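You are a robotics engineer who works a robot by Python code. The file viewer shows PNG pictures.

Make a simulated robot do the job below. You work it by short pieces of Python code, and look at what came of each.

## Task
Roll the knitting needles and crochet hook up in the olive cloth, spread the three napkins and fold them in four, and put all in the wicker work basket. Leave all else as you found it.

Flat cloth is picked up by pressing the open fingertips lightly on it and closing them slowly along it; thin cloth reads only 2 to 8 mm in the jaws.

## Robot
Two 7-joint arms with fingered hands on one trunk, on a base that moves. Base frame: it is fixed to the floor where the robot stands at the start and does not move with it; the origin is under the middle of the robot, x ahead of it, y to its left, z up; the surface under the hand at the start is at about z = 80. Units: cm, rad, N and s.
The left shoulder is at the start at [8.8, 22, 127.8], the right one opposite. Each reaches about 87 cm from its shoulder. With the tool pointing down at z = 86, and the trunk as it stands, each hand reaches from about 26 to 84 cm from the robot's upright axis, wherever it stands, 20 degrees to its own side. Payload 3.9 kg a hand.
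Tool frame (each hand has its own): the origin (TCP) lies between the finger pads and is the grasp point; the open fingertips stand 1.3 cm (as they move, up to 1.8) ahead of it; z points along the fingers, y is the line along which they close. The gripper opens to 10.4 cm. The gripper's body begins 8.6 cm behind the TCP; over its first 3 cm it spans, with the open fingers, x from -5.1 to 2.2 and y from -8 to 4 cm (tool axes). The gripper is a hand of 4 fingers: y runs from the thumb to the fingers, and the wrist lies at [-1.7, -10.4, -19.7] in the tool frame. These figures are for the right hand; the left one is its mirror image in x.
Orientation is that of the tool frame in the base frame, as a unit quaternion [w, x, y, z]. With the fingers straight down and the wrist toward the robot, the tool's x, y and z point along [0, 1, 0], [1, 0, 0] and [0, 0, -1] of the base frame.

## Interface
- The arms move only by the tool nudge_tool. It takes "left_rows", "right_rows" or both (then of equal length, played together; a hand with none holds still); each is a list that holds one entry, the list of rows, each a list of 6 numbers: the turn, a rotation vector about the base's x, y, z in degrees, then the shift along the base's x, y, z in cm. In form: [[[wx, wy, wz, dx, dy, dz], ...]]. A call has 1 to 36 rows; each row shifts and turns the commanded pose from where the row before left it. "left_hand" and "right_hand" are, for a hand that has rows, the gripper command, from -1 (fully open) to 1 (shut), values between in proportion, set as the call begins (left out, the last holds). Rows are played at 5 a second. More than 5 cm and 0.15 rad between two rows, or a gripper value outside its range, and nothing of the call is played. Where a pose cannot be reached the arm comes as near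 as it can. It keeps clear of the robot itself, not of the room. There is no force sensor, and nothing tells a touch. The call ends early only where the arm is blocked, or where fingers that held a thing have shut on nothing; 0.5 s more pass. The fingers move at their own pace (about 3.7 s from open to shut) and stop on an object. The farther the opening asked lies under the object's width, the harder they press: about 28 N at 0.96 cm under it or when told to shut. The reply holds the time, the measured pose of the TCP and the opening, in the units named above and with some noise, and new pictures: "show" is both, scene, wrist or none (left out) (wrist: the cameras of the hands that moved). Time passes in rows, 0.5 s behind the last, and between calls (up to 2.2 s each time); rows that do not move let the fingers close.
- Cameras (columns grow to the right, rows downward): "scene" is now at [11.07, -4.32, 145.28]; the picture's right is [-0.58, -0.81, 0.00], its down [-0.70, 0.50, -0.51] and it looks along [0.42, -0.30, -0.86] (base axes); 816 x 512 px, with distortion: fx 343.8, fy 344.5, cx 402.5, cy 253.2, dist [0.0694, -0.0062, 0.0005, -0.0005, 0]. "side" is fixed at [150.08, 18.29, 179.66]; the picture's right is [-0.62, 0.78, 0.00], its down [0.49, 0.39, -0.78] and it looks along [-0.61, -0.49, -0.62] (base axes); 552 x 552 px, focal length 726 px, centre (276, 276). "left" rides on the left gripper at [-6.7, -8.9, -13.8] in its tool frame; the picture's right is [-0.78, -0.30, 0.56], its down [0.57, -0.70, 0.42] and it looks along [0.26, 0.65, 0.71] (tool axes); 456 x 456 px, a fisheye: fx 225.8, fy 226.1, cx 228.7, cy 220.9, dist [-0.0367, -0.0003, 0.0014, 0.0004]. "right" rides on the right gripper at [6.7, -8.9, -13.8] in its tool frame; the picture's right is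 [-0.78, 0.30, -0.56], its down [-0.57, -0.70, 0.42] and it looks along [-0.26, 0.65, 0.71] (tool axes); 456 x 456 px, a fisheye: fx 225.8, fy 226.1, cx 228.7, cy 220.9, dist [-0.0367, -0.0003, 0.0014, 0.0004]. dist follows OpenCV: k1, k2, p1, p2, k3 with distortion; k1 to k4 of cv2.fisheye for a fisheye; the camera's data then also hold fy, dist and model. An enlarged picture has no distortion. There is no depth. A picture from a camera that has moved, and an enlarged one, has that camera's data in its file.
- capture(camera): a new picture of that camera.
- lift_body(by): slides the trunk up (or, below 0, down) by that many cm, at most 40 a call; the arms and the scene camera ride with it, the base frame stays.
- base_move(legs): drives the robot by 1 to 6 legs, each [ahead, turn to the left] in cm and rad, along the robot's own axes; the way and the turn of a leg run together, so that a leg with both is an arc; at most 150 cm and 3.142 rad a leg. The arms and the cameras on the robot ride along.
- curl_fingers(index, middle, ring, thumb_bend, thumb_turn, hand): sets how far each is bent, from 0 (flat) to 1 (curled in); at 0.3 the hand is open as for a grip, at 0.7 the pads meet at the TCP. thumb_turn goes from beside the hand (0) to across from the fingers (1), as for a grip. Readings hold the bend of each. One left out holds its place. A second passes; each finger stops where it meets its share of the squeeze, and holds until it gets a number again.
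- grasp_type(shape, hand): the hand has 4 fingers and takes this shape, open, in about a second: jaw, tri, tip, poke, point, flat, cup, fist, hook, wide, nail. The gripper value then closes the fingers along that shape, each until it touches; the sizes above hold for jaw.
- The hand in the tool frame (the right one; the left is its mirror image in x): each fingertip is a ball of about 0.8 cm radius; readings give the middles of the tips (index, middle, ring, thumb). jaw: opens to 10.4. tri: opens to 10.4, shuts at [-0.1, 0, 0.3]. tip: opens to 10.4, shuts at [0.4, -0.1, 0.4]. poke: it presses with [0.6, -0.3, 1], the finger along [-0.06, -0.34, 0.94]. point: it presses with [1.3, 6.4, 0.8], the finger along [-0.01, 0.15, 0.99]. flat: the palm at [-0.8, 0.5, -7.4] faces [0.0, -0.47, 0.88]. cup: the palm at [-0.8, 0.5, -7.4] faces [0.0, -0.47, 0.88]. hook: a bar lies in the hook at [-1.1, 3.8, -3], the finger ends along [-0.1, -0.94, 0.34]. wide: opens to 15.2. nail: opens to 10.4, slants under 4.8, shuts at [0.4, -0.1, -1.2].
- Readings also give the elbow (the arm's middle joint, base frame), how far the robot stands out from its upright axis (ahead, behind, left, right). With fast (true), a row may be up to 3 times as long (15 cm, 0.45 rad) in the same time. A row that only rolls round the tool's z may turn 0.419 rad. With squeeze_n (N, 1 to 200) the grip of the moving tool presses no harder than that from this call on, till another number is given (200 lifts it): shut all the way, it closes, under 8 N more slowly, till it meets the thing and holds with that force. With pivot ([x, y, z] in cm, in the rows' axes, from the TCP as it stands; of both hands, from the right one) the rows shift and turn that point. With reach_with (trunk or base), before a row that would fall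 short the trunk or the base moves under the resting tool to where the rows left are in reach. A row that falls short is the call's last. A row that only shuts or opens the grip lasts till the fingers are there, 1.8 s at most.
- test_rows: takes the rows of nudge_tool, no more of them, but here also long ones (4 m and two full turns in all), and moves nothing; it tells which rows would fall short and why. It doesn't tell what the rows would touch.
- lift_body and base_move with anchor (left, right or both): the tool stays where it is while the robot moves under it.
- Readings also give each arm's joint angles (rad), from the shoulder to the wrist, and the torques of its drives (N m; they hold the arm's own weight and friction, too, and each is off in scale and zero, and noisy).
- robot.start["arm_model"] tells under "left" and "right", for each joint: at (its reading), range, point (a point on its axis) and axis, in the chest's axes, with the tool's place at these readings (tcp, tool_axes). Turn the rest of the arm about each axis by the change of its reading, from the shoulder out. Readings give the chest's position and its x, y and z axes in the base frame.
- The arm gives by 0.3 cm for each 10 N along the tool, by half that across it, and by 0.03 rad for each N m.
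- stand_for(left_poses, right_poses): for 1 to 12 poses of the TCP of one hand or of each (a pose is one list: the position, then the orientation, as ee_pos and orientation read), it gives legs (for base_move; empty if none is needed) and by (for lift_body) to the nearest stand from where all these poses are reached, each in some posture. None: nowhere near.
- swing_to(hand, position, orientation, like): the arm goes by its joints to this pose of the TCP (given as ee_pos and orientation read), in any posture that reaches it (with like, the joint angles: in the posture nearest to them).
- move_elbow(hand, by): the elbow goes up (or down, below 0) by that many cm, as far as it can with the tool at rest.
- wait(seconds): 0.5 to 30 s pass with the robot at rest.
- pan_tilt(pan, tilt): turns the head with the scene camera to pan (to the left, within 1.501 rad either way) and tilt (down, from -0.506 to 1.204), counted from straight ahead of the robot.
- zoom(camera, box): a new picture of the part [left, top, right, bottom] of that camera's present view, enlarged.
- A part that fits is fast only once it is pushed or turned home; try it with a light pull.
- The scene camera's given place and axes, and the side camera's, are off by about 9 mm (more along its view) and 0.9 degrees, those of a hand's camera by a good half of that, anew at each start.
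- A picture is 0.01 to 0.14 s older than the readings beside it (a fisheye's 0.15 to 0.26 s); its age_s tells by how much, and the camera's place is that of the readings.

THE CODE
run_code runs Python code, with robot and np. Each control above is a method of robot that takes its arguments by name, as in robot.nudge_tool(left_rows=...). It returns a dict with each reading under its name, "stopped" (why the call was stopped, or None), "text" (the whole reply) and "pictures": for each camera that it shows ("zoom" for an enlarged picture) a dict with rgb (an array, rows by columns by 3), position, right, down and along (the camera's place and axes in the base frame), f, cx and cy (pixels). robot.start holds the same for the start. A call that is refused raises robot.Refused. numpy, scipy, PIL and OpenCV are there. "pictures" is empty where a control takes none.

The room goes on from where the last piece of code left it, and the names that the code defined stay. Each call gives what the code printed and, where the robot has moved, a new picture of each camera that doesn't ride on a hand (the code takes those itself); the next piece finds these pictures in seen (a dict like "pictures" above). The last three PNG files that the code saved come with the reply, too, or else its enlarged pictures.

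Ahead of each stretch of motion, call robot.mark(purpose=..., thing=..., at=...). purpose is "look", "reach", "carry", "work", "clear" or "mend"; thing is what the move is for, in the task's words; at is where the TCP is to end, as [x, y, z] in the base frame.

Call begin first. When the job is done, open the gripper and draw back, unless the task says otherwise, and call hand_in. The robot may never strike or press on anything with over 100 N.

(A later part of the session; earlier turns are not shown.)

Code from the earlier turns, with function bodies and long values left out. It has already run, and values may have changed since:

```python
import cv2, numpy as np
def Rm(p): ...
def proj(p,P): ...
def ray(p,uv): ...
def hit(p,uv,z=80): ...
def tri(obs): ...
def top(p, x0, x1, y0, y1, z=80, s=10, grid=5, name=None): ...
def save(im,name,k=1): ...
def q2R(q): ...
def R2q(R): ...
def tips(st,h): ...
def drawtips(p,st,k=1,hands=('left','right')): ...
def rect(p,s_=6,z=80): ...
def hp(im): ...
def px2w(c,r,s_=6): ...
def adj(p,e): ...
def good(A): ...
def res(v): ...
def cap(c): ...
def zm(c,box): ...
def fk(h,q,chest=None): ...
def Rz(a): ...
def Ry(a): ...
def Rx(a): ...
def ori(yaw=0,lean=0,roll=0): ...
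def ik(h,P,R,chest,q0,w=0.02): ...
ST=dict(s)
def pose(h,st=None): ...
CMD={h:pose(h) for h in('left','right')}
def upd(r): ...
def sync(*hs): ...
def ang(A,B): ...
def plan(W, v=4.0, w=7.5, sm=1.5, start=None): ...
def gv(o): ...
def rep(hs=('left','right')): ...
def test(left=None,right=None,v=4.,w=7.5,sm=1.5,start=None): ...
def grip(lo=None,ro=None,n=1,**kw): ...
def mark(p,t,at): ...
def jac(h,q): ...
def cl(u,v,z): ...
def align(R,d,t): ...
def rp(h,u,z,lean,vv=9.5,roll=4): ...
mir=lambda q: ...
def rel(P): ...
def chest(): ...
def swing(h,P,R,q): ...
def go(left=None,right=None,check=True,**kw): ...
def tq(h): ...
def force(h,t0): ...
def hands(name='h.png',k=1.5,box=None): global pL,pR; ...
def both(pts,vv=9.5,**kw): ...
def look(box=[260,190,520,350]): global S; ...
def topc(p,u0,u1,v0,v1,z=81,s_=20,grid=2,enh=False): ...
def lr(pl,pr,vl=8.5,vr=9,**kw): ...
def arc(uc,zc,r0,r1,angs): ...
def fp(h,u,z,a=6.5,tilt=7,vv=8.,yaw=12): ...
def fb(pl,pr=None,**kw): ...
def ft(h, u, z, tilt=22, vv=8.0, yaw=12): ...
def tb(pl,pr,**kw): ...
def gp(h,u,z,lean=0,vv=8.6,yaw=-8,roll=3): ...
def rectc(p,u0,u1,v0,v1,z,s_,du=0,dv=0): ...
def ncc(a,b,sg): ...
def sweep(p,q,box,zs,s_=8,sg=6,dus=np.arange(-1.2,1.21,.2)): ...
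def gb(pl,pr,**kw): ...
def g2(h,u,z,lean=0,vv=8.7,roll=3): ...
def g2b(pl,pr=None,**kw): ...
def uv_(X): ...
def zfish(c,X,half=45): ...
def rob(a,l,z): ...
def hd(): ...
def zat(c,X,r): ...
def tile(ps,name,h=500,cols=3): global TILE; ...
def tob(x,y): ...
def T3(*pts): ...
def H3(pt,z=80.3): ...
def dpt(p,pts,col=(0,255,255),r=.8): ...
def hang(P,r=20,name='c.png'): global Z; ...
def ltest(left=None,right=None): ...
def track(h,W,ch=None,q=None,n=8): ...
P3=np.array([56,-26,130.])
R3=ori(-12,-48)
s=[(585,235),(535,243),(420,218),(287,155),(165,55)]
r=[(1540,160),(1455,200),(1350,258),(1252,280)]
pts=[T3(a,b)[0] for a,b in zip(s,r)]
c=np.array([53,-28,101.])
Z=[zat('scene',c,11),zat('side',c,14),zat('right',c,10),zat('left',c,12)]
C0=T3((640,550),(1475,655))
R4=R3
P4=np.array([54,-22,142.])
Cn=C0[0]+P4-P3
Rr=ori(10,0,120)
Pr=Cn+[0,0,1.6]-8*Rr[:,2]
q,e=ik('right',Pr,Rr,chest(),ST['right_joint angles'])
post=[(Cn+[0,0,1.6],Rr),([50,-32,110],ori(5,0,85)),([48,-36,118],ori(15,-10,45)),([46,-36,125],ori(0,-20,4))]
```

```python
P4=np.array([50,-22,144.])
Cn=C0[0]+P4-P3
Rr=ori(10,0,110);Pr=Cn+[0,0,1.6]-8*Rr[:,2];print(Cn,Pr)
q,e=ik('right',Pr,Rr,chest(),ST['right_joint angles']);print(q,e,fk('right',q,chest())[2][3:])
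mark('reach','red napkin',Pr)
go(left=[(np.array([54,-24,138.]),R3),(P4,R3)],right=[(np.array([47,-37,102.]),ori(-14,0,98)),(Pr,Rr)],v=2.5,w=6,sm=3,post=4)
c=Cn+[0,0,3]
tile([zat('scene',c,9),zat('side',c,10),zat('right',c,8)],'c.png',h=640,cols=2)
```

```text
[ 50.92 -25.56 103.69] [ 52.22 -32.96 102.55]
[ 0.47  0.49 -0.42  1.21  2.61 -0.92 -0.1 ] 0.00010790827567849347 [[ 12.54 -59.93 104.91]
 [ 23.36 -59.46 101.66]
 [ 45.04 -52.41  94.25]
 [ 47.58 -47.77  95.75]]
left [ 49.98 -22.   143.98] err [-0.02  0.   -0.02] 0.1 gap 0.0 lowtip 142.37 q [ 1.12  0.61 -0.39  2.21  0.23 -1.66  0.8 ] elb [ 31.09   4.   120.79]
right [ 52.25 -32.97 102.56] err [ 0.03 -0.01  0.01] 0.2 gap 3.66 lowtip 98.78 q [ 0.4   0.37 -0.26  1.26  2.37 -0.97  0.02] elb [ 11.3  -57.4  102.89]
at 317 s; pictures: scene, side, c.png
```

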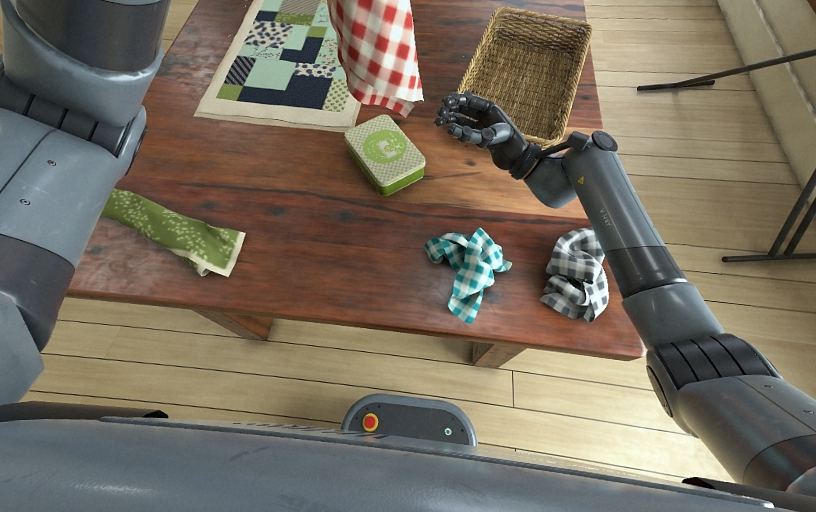

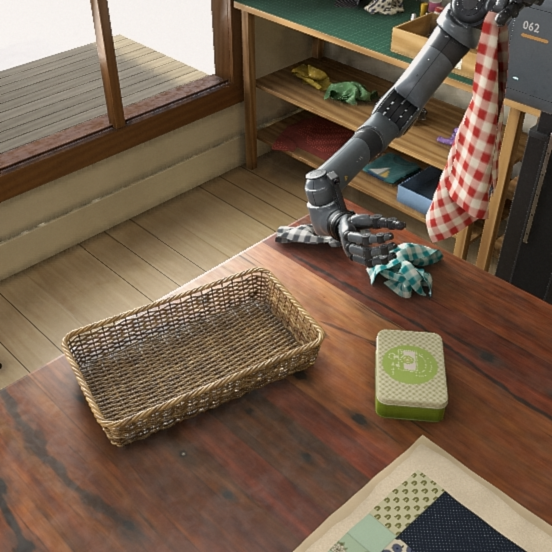

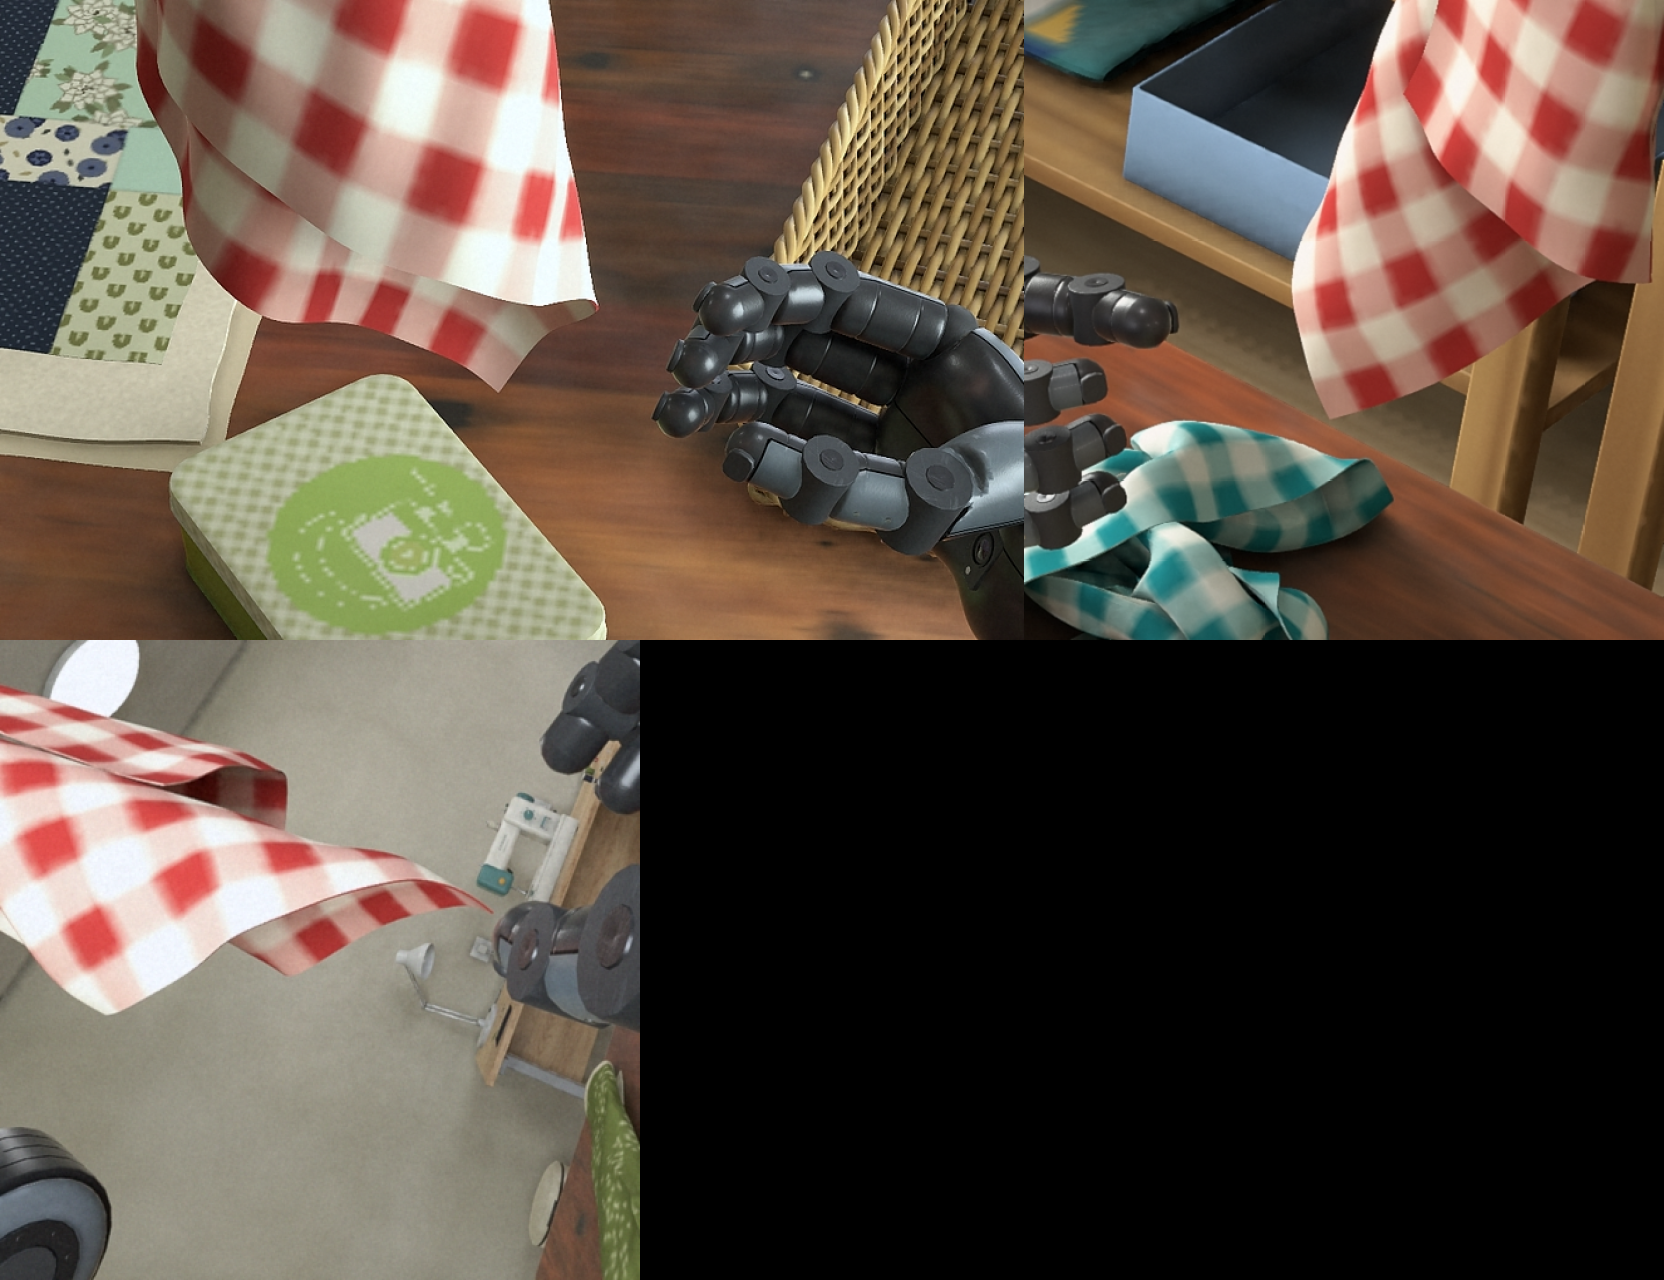

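```python
print('C',T3((500,392),(1328,417),(494,914)),T3((500,392),(1328,417)),T3((500,392),(494,914)))
print('sq1',T3((458,338),(1362,385),(385,907)))
print('sq2',T3((388,308),(1440,348)))
tile([zat('scene',c,9),zat('side',c,10),zat('right',c,8)],'c.png',h=640,cols=2)
print(tips(ST,'right'))
```

```text
C (array([ 51.6 , -25.29, 103.39]), [0.12, 0.17, 0.16]) (array([ 51.57, -25.27, 103.52]), [0.1, 0.1]) (array([ 51.7 , -25.17, 103.28]), [0.06, 0.06])
sq1 (array([ 51.18, -24.16, 105.95]), [0.23, 0.9, 0.89])
sq2 (array([ 51.  , -22.21, 107.09]), [0.21, 0.21])
[[ 54.78 -32.47 103.56]
 [ 54.63 -31.82 101.68]
 [ 54.65 -31.46  99.58]
 [ 49.69 -33.08 102.68]]
at 317 s; pictures: c.png
```

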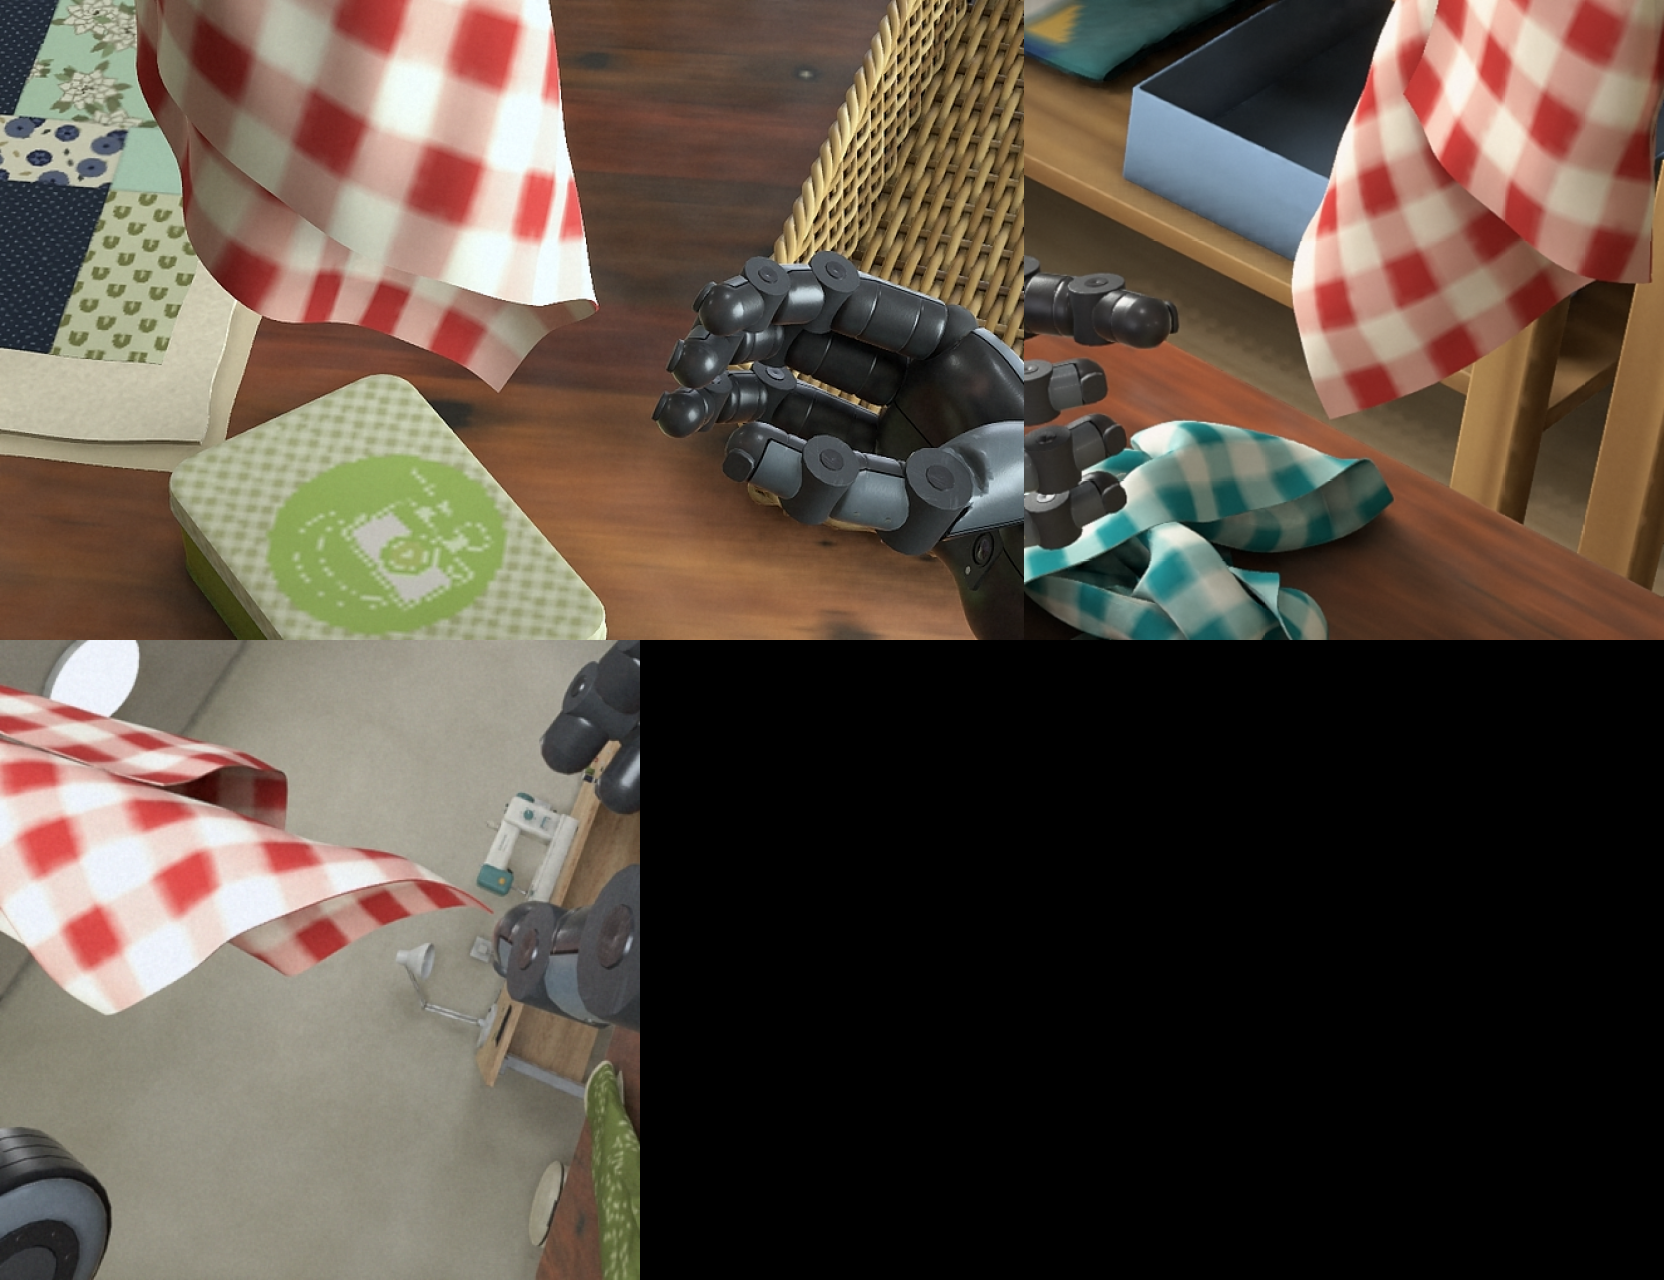

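```python
Gr=np.array([51.3,-25.4,105.4])
mark('reach','red napkin',Gr)
go(right=[(np.array([51.6,-27.2,103.2]),Rr),(Gr,Rr)],v=[2,1.2])
c=Gr
Z1=[zat('scene',c,7),zat('side',c,7),zat('right',c,6)]
tile(Z1,'c.png',h=500,cols=3)
```

```text
right [ 51.3  -25.4  105.32] err [ 0.    0.   -0.08] 0.2 gap 3.66 lowtip 101.53 q [ 0.39  0.33 -0.37  1.43  2.33 -0.76  0.07] elb [ 11.21 -56.11 102.31]
at 320 s; pictures: scene, side, c.png
```

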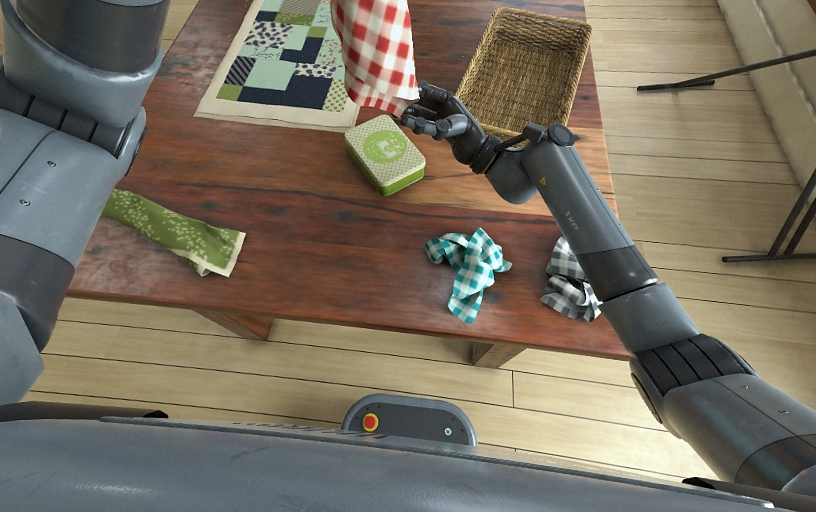

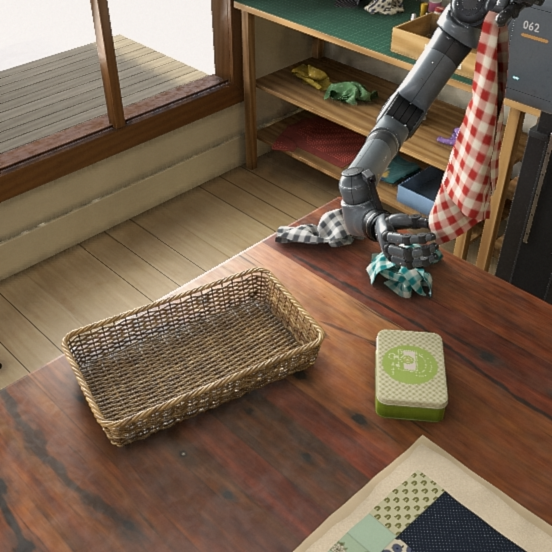

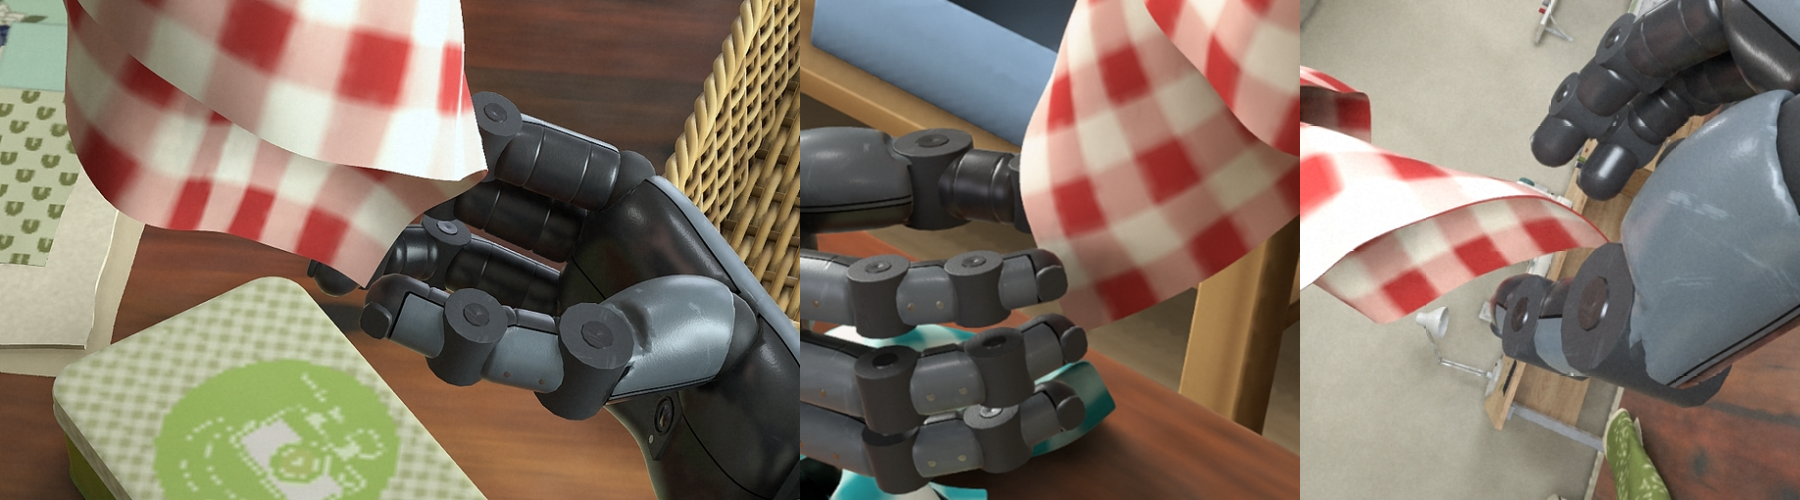

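```python
grip(ro=0,n=6,squeeze_n=15)
print(np.array(ST['right_fingertips']))
tile([zat('scene',Gr,7),zat('side',Gr,7),zat('right',Gr,6)],'c.png',h=500,cols=3)
Rw=[([51,-30,112],ori(8,0,80)),([50,-34,121],ori(15,-15,40)),([50,-34,129],ori(5,-40,-15))]
L=[([51,-16,136],ori(-12,-48,-5)),([51,-10,126],ori(-12,-40,-15)),([51,-8,118],ori(-12,-30,-30))]
ltest(left=L,right=Rw);track('right',Rw);track('left',L+[([50,-12,108],ori(-10,-15,-60)),([50,-18,101],ori(0,0,-90))])
```

```text
right [ 51.3  -25.42 105.31] err [ 0.   -0.02 -0.09] 0.2 gap 0.0 lowtip 101.81 q [ 0.39  0.33 -0.37  1.43  2.33 -0.76  0.06] elb [ 11.21 -56.11 102.31]
[[ 0.73  0.14  0.34]
 [-1.12  0.2   0.56]
 [-2.86  0.02 -0.03]
 [-0.2  -0.54  0.32]]
every row is in reach
left fingertips at the last pose, as now bent (base frame): [[49.8, -8.1, 117.8], [49.5, -3.6, 121.8], [49.8, -1.7, 121.3], [51.5, -7.5, 117.9]]
right fingertips at the last pose, as now bent (base frame): [[50.4, -33.3, 128.7], [50.3, -35.1, 128.9], [49.7, -36.8, 129.5], [49.7, -34.3, 128.4]]
[ 0.65  0.94 -0.68  1.87  1.99 -0.43  0.62] 0.0
[ 0.99  1.27 -0.8   2.11  1.48 -0.59  0.88] 0.0
[ 1.38  0.98 -1.14  2.27  0.29 -1.6   1.34] 0.0
[ 0.7   0.65 -0.22  2.38  0.25 -1.41  0.73] 0.0
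[ 0.31  0.61  0.04  2.43  0.55 -1.21  0.54] 0.0
[ 0.15  0.55  0.19  2.32  0.94 -1.16  0.38] 0.0
[ 0.07  0.37  0.19  2.07  1.32 -1.14  0.31] 0.0
[-0.03  0.08  0.13  1.89  1.44 -0.97  0.37] 0.0
at 324 s; pictures: scene, side, c.png
```

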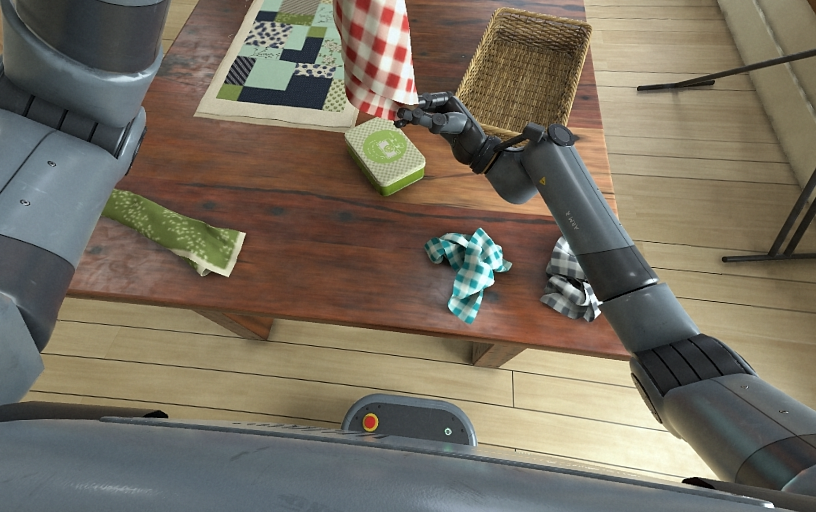

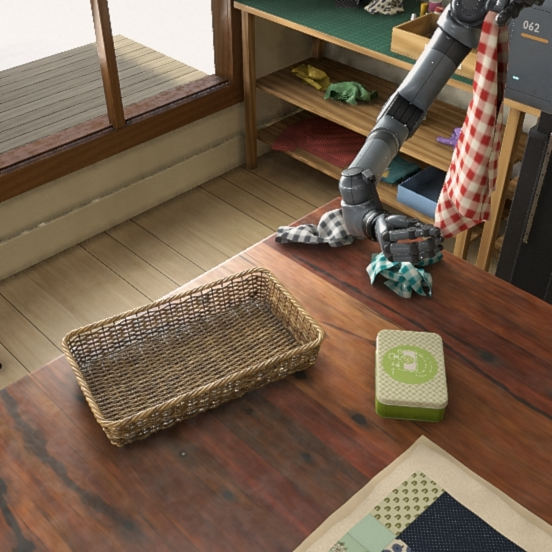

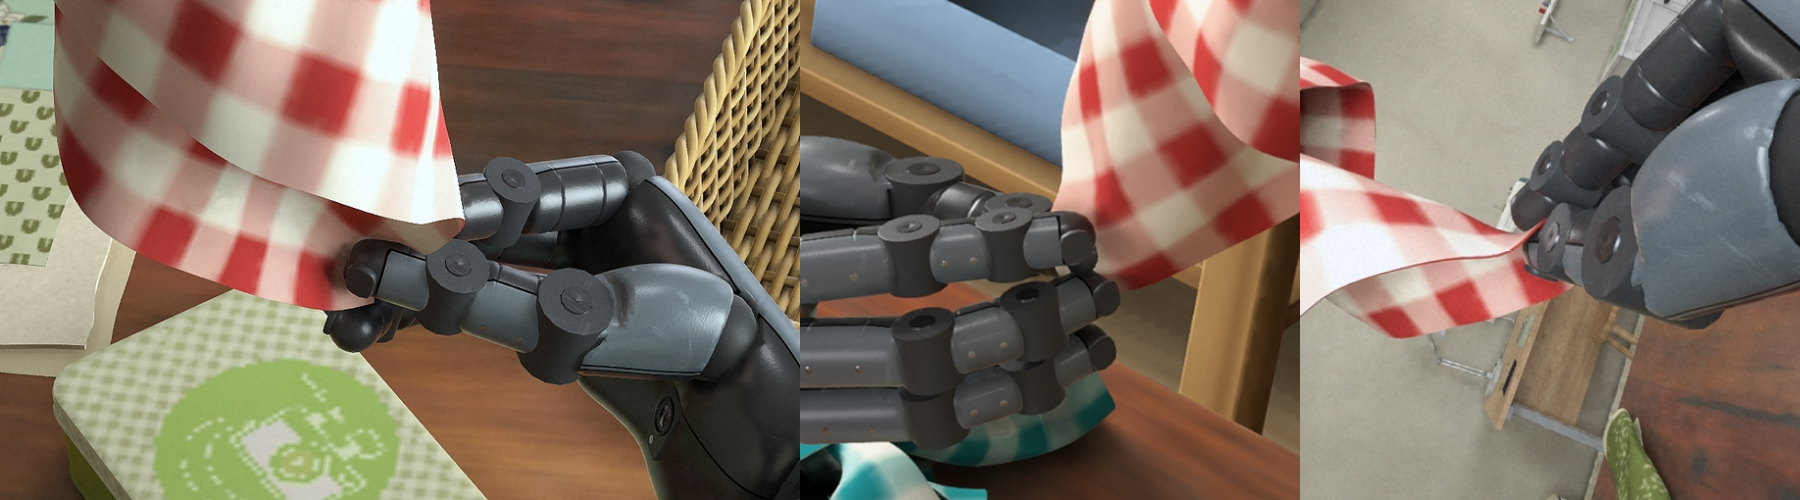

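```python
mark('work','red napkin',Rw[-1][0])
go(left=L,right=Rw,v=3,w=7,sm=2.5,post=2)
c=[50,-21,112]
tile([zat('scene',c,22),zat('side',c,26),zat('right',CMD['right'][0],12),zat('left',c,20)],'c.png',h=640,cols=2)
```

```text
left [ 51.01  -7.87 117.98] err [ 0.01  0.13 -0.02] 0.3 gap 0.0 lowtip 117.03 q [ 0.14  0.57  0.19  2.32  0.95 -1.14  0.4 ] elb [ 10.81  12.29 103.5 ]
right [ 49.94 -33.94 129.02] err [-0.06  0.06  0.02] 0.1 gap 0.0 lowtip 127.84 q [ 1.44  1.01 -1.2   2.28  0.32 -1.59  1.39] elb [ 21.5  -65.81 131.4 ]
at 332 s; pictures: scene, side, c.png
```

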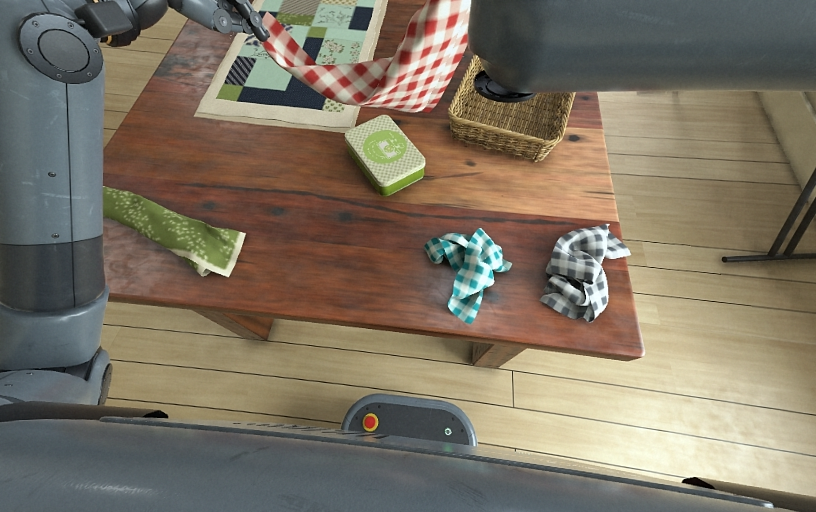

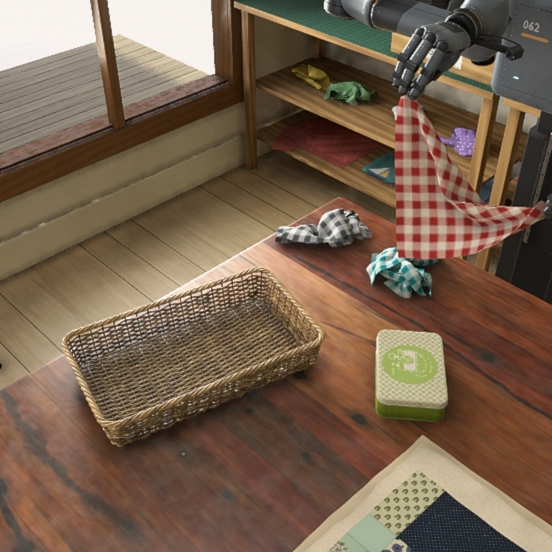

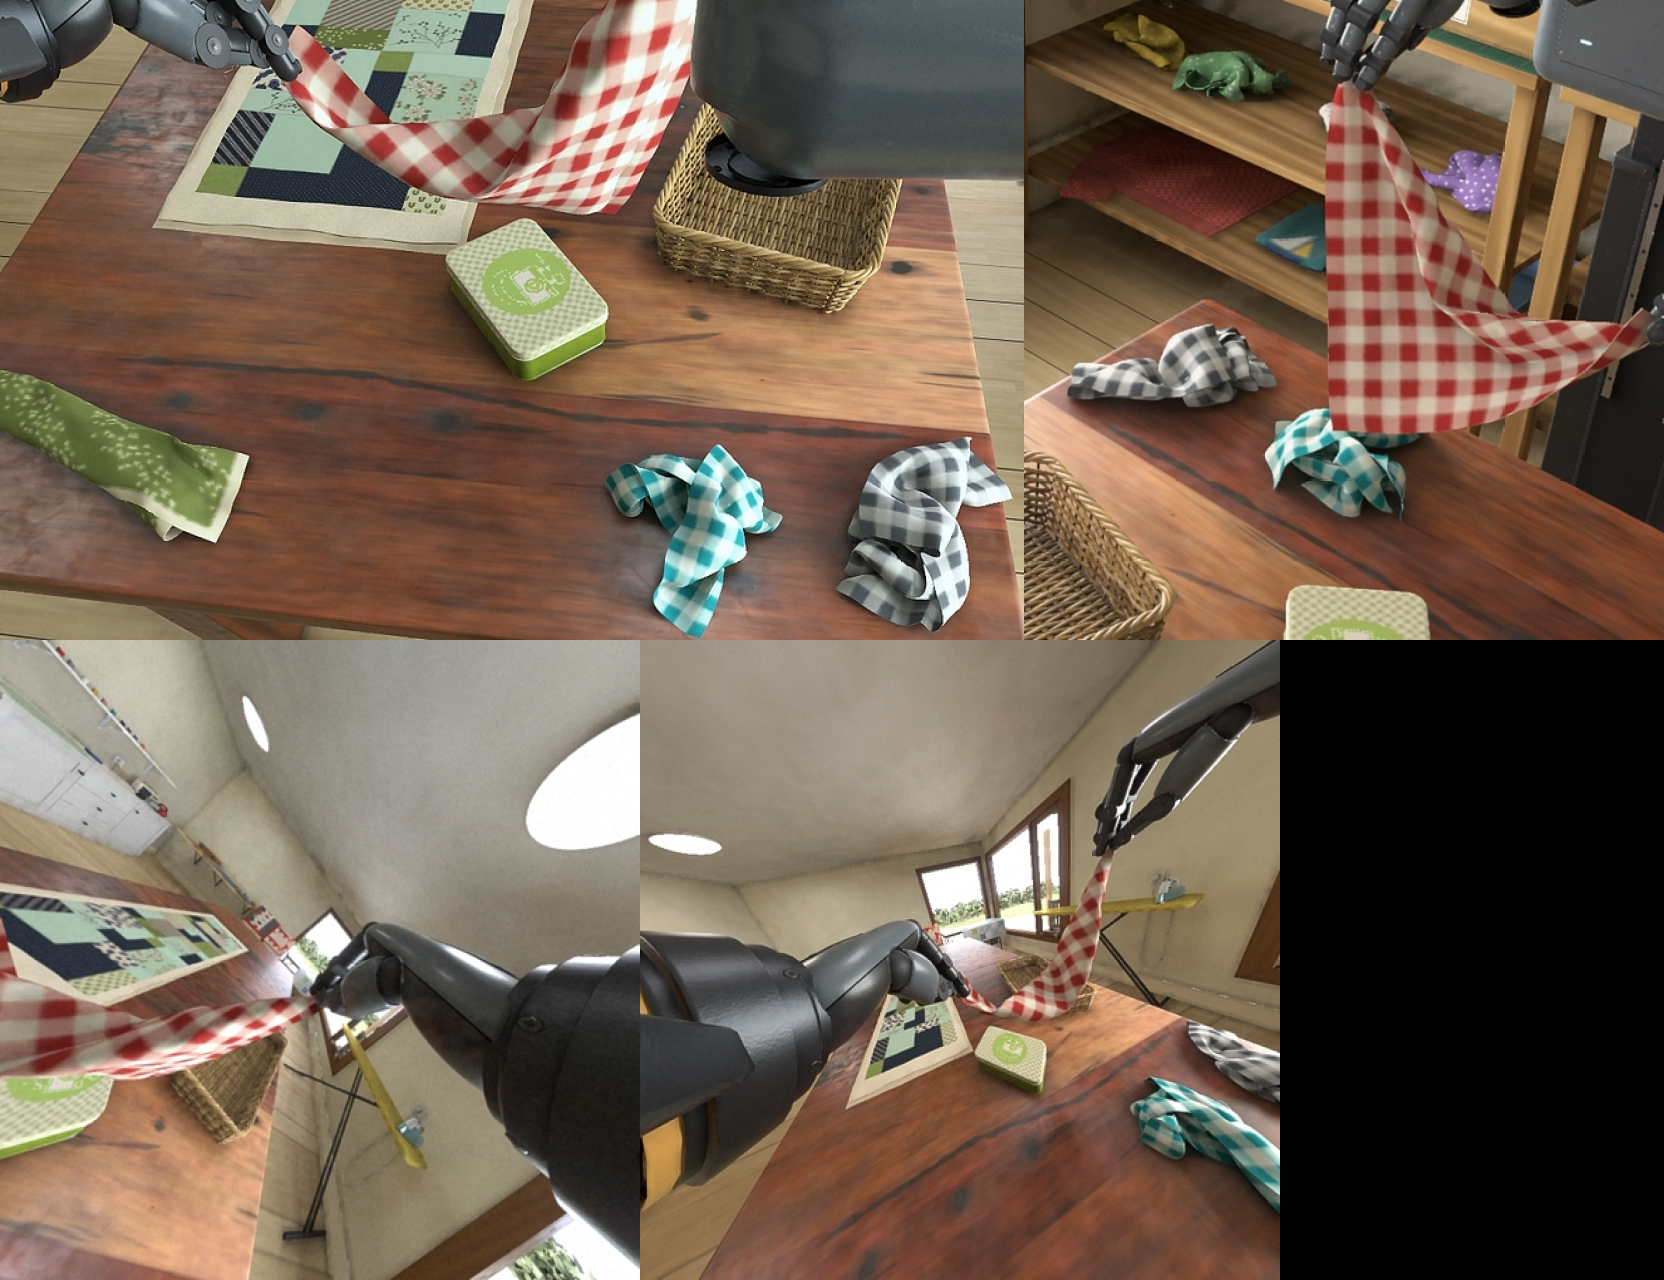

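```python
mark('clear','red napkin',CMD['left'][0])
upd(robot.grasp_type(shape='jaw',hand='left'))
Pl=np.array([50,-13,104.]);Rl=ori(-5,0,-85)
mark('reach','red napkin',Pl)
go(left=[(np.array([50.5,-9,111]),ori(-10,-15,-58)),(Pl,Rl)],lo=3.6,v=3,post=4)
c=[50,-33,106]
tile([zat('scene',c,16),zat('side',c,20),zat('right',c,16),zat('left',c,18)],'c.png',h=640,cols=2)
```

```text
left [ 49.98 -12.9  103.97] err [-0.02  0.1  -0.03] 0.3 gap 3.6 lowtip 99.98 q [ 0.02  0.25  0.21  1.9   1.53 -1.1   0.44] elb [ 6.5   4.59 98.99]
at 338 s; pictures: scene, side, c.png
```

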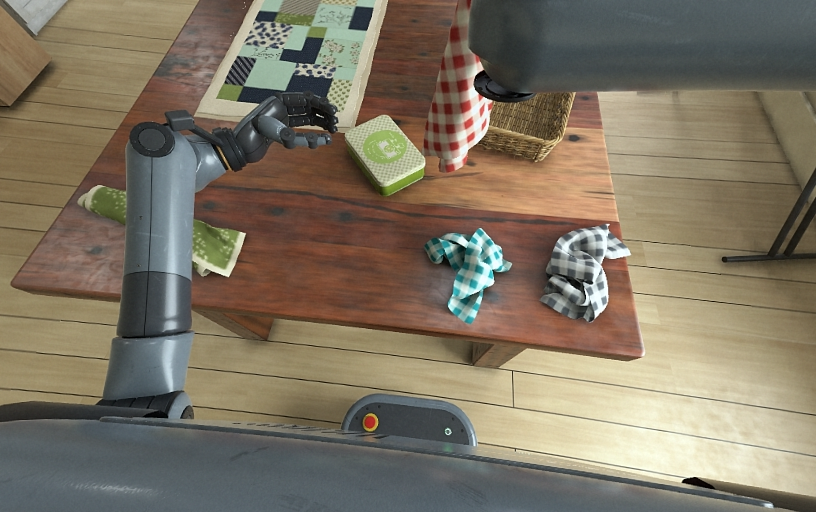

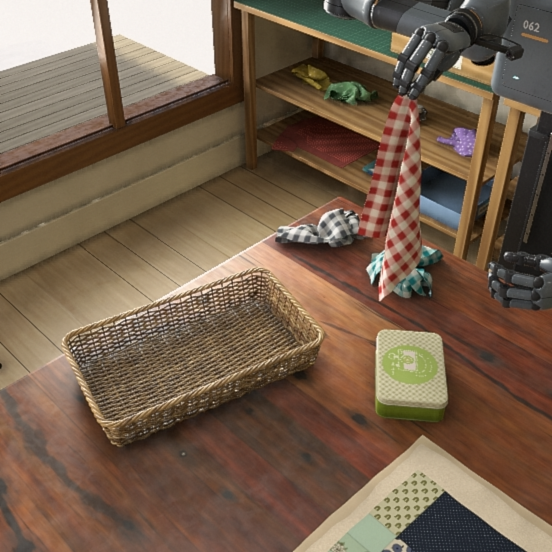

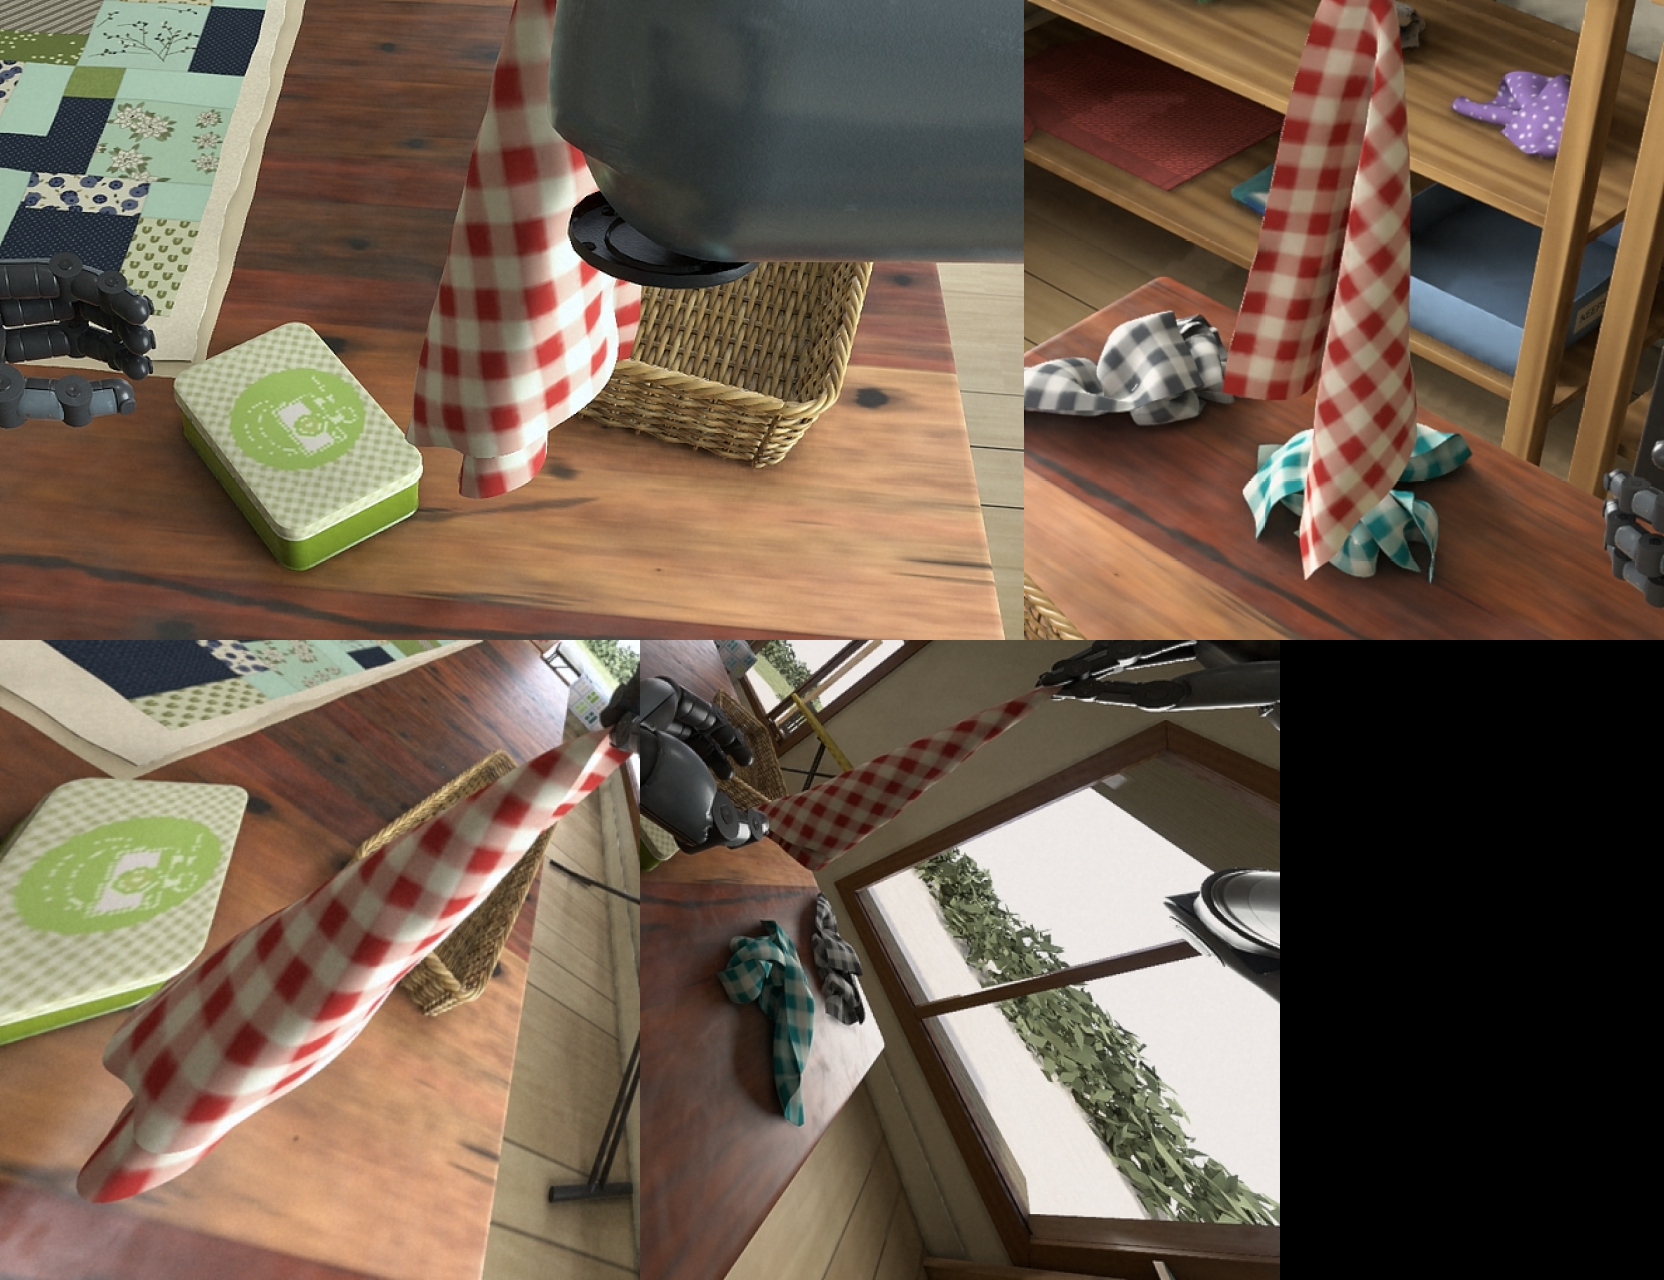

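```python
p,u=tob(408,442);c=hit(p,u,100);print(c);c=c+[1,-2,1]
tile([zat('scene',c,9),zat('side',c,12),zat('right',c,8),zat('left',c,8)],'c.png',h=700,cols=2)
```

```text
[ 47.18 -27.62 100.  ]
at 338 s; pictures: c.png
```

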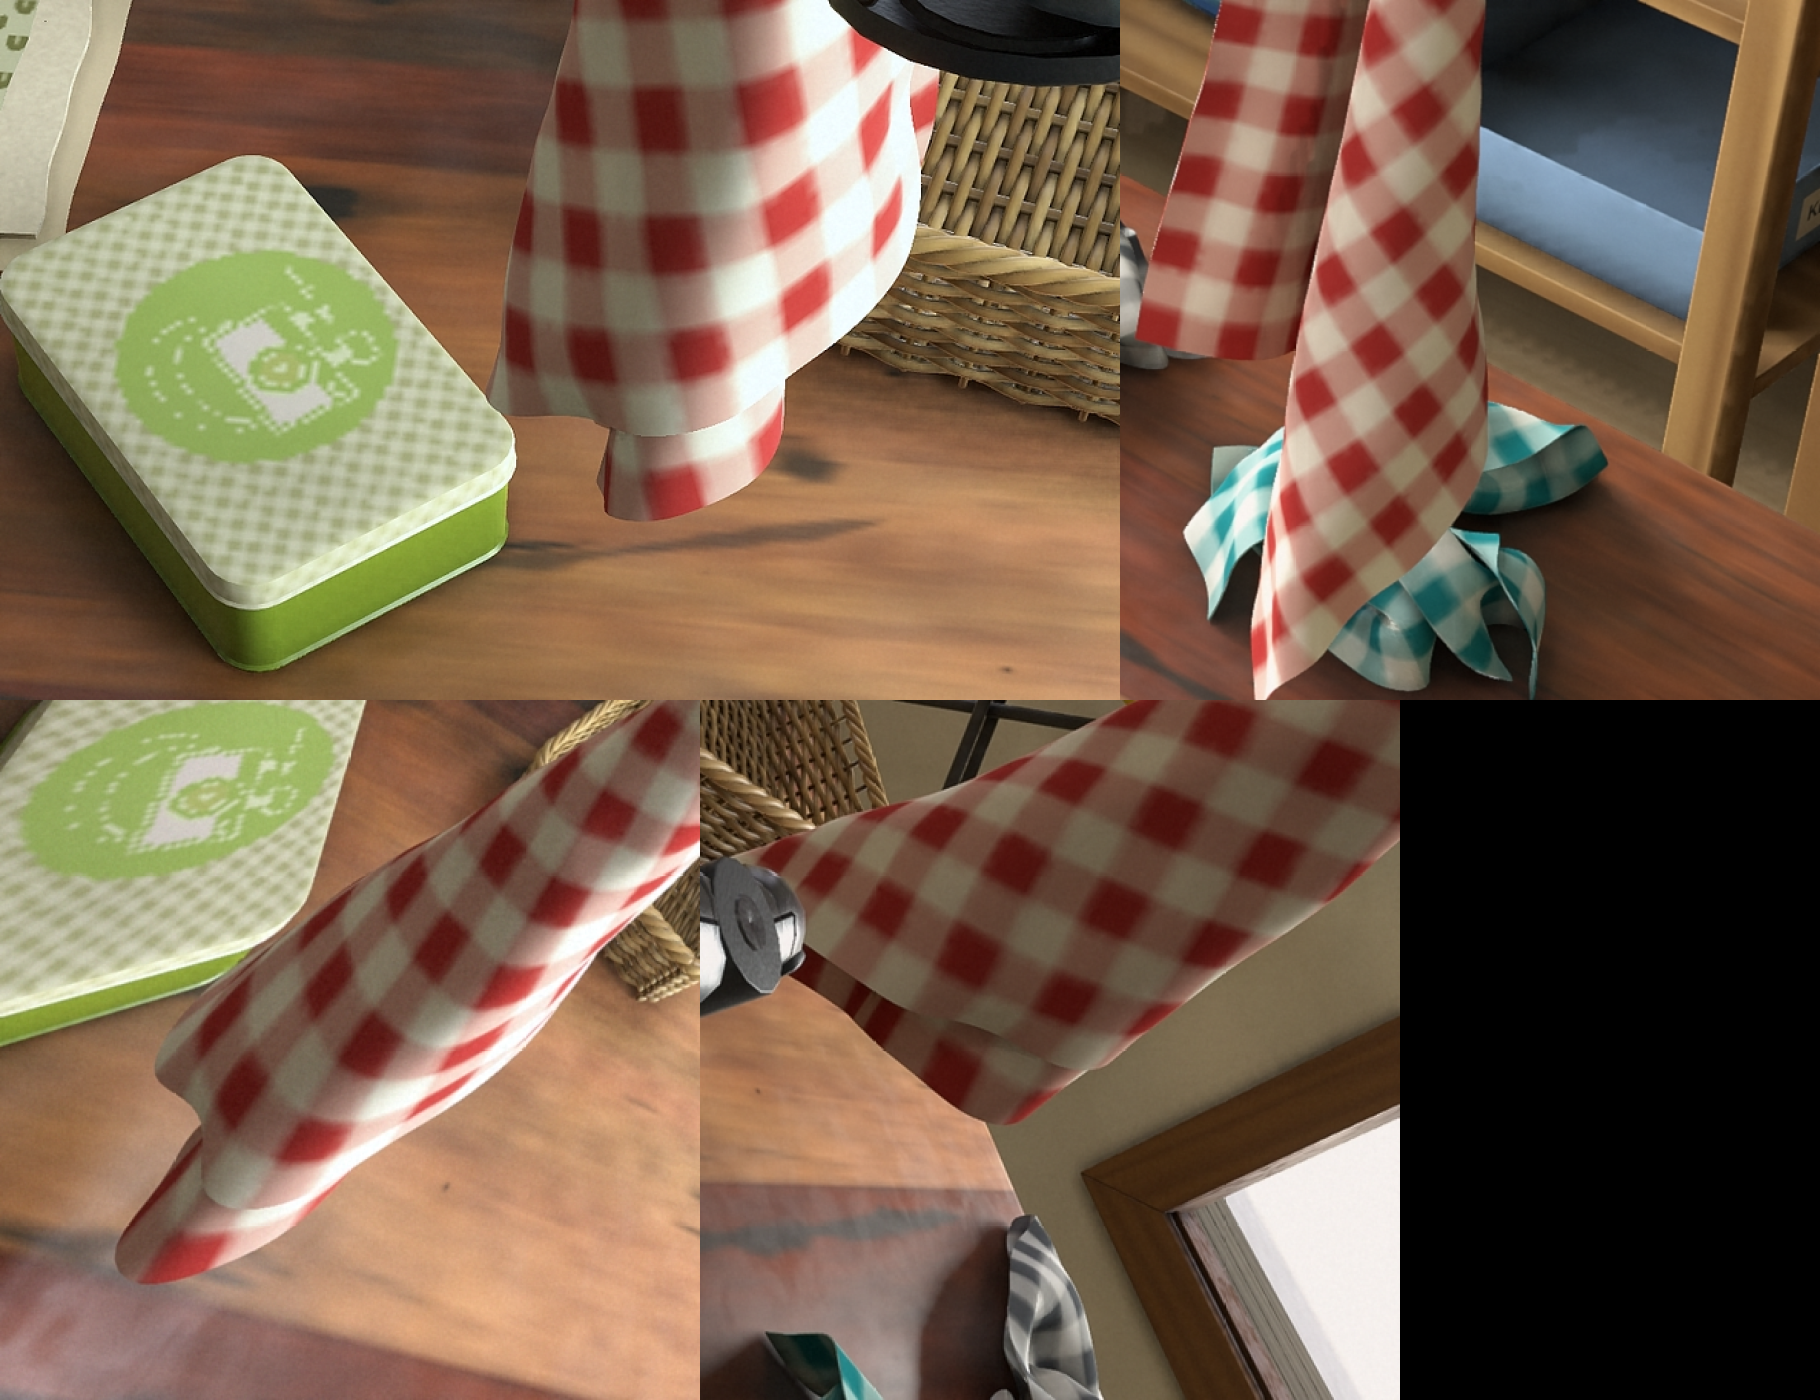

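```python
p,u=tob(1135,340);print([hit(p,u,z) for z in(99,100,101)])
p,u=tob(915,215);print([hit(p,u,z) for z in(99,100,101)])
for P in([42,-26,130],[40,-20,130]):
  for yaw in(125,140,155):
    W=[([46,-30,130],ori(yaw/2,-40,-15)),(P,ori(yaw,-40,-15))]
    print(P,yaw);ltest(right=W)
```

```text
[array([ 52.16, -40.44,  99.  ]), array([ 53.38, -39.71, 100.  ]), array([ 54.6 , -38.99, 101.  ])]
[array([ 54.85, -39.87,  99.  ]), array([ 53.78, -39.53, 100.  ]), array([ 52.7 , -39.19, 101.  ])]
[42, -26, 130] 125
every row is in reach
right fingertips at the last pose, as now bent (base frame): [[41.2, -25.9, 129.6], [42.7, -24.8, 130.0], [44.5, -24.7, 130.6], [42.4, -25.9, 129.6]]
[42, -26, 130] 140
every row is in reach
right fingertips at the last pose, as now bent (base frame): [[41.3, -26.1, 129.6], [42.4, -24.7, 130.0], [44.1, -24.1, 130.6], [42.4, -25.8, 129.6]]
[42, -26, 130] 155
every row is in reach
right fingertips at the last pose, as now bent (base frame): [[41.3, -26.3, 129.6], [42.0, -24.6, 130.0], [43.6, -23.6, 130.6], [42.3, -25.7, 129.6]]
[40, -20, 130] 125
every row is in reach
right fingertips at the last pose, as now bent (base frame): [[39.2, -19.9, 129.6], [40.7, -18.8, 130.0], [42.5, -18.7, 130.6], [40.4, -19.9, 129.6]]
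[40, -20, 130] 140
every row is in reach
right fingertips at the last pose, as now bent (base frame): [[39.3, -20.1, 129.6], [40.4, -18.7, 130.0], [42.1, -18.1, 130.6], [40.4, -19.8, 129.6]]
[40, -20, 130] 155
every row is in reach
right fingertips at the last pose, as now bent (base frame): [[39.3, -20.3, 129.6], [40.0, -18.6, 130.0], [41.6, -17.6, 130.6], [40.3, -19.7, 129.6]]
at 338 s; pictures: scene, side
```

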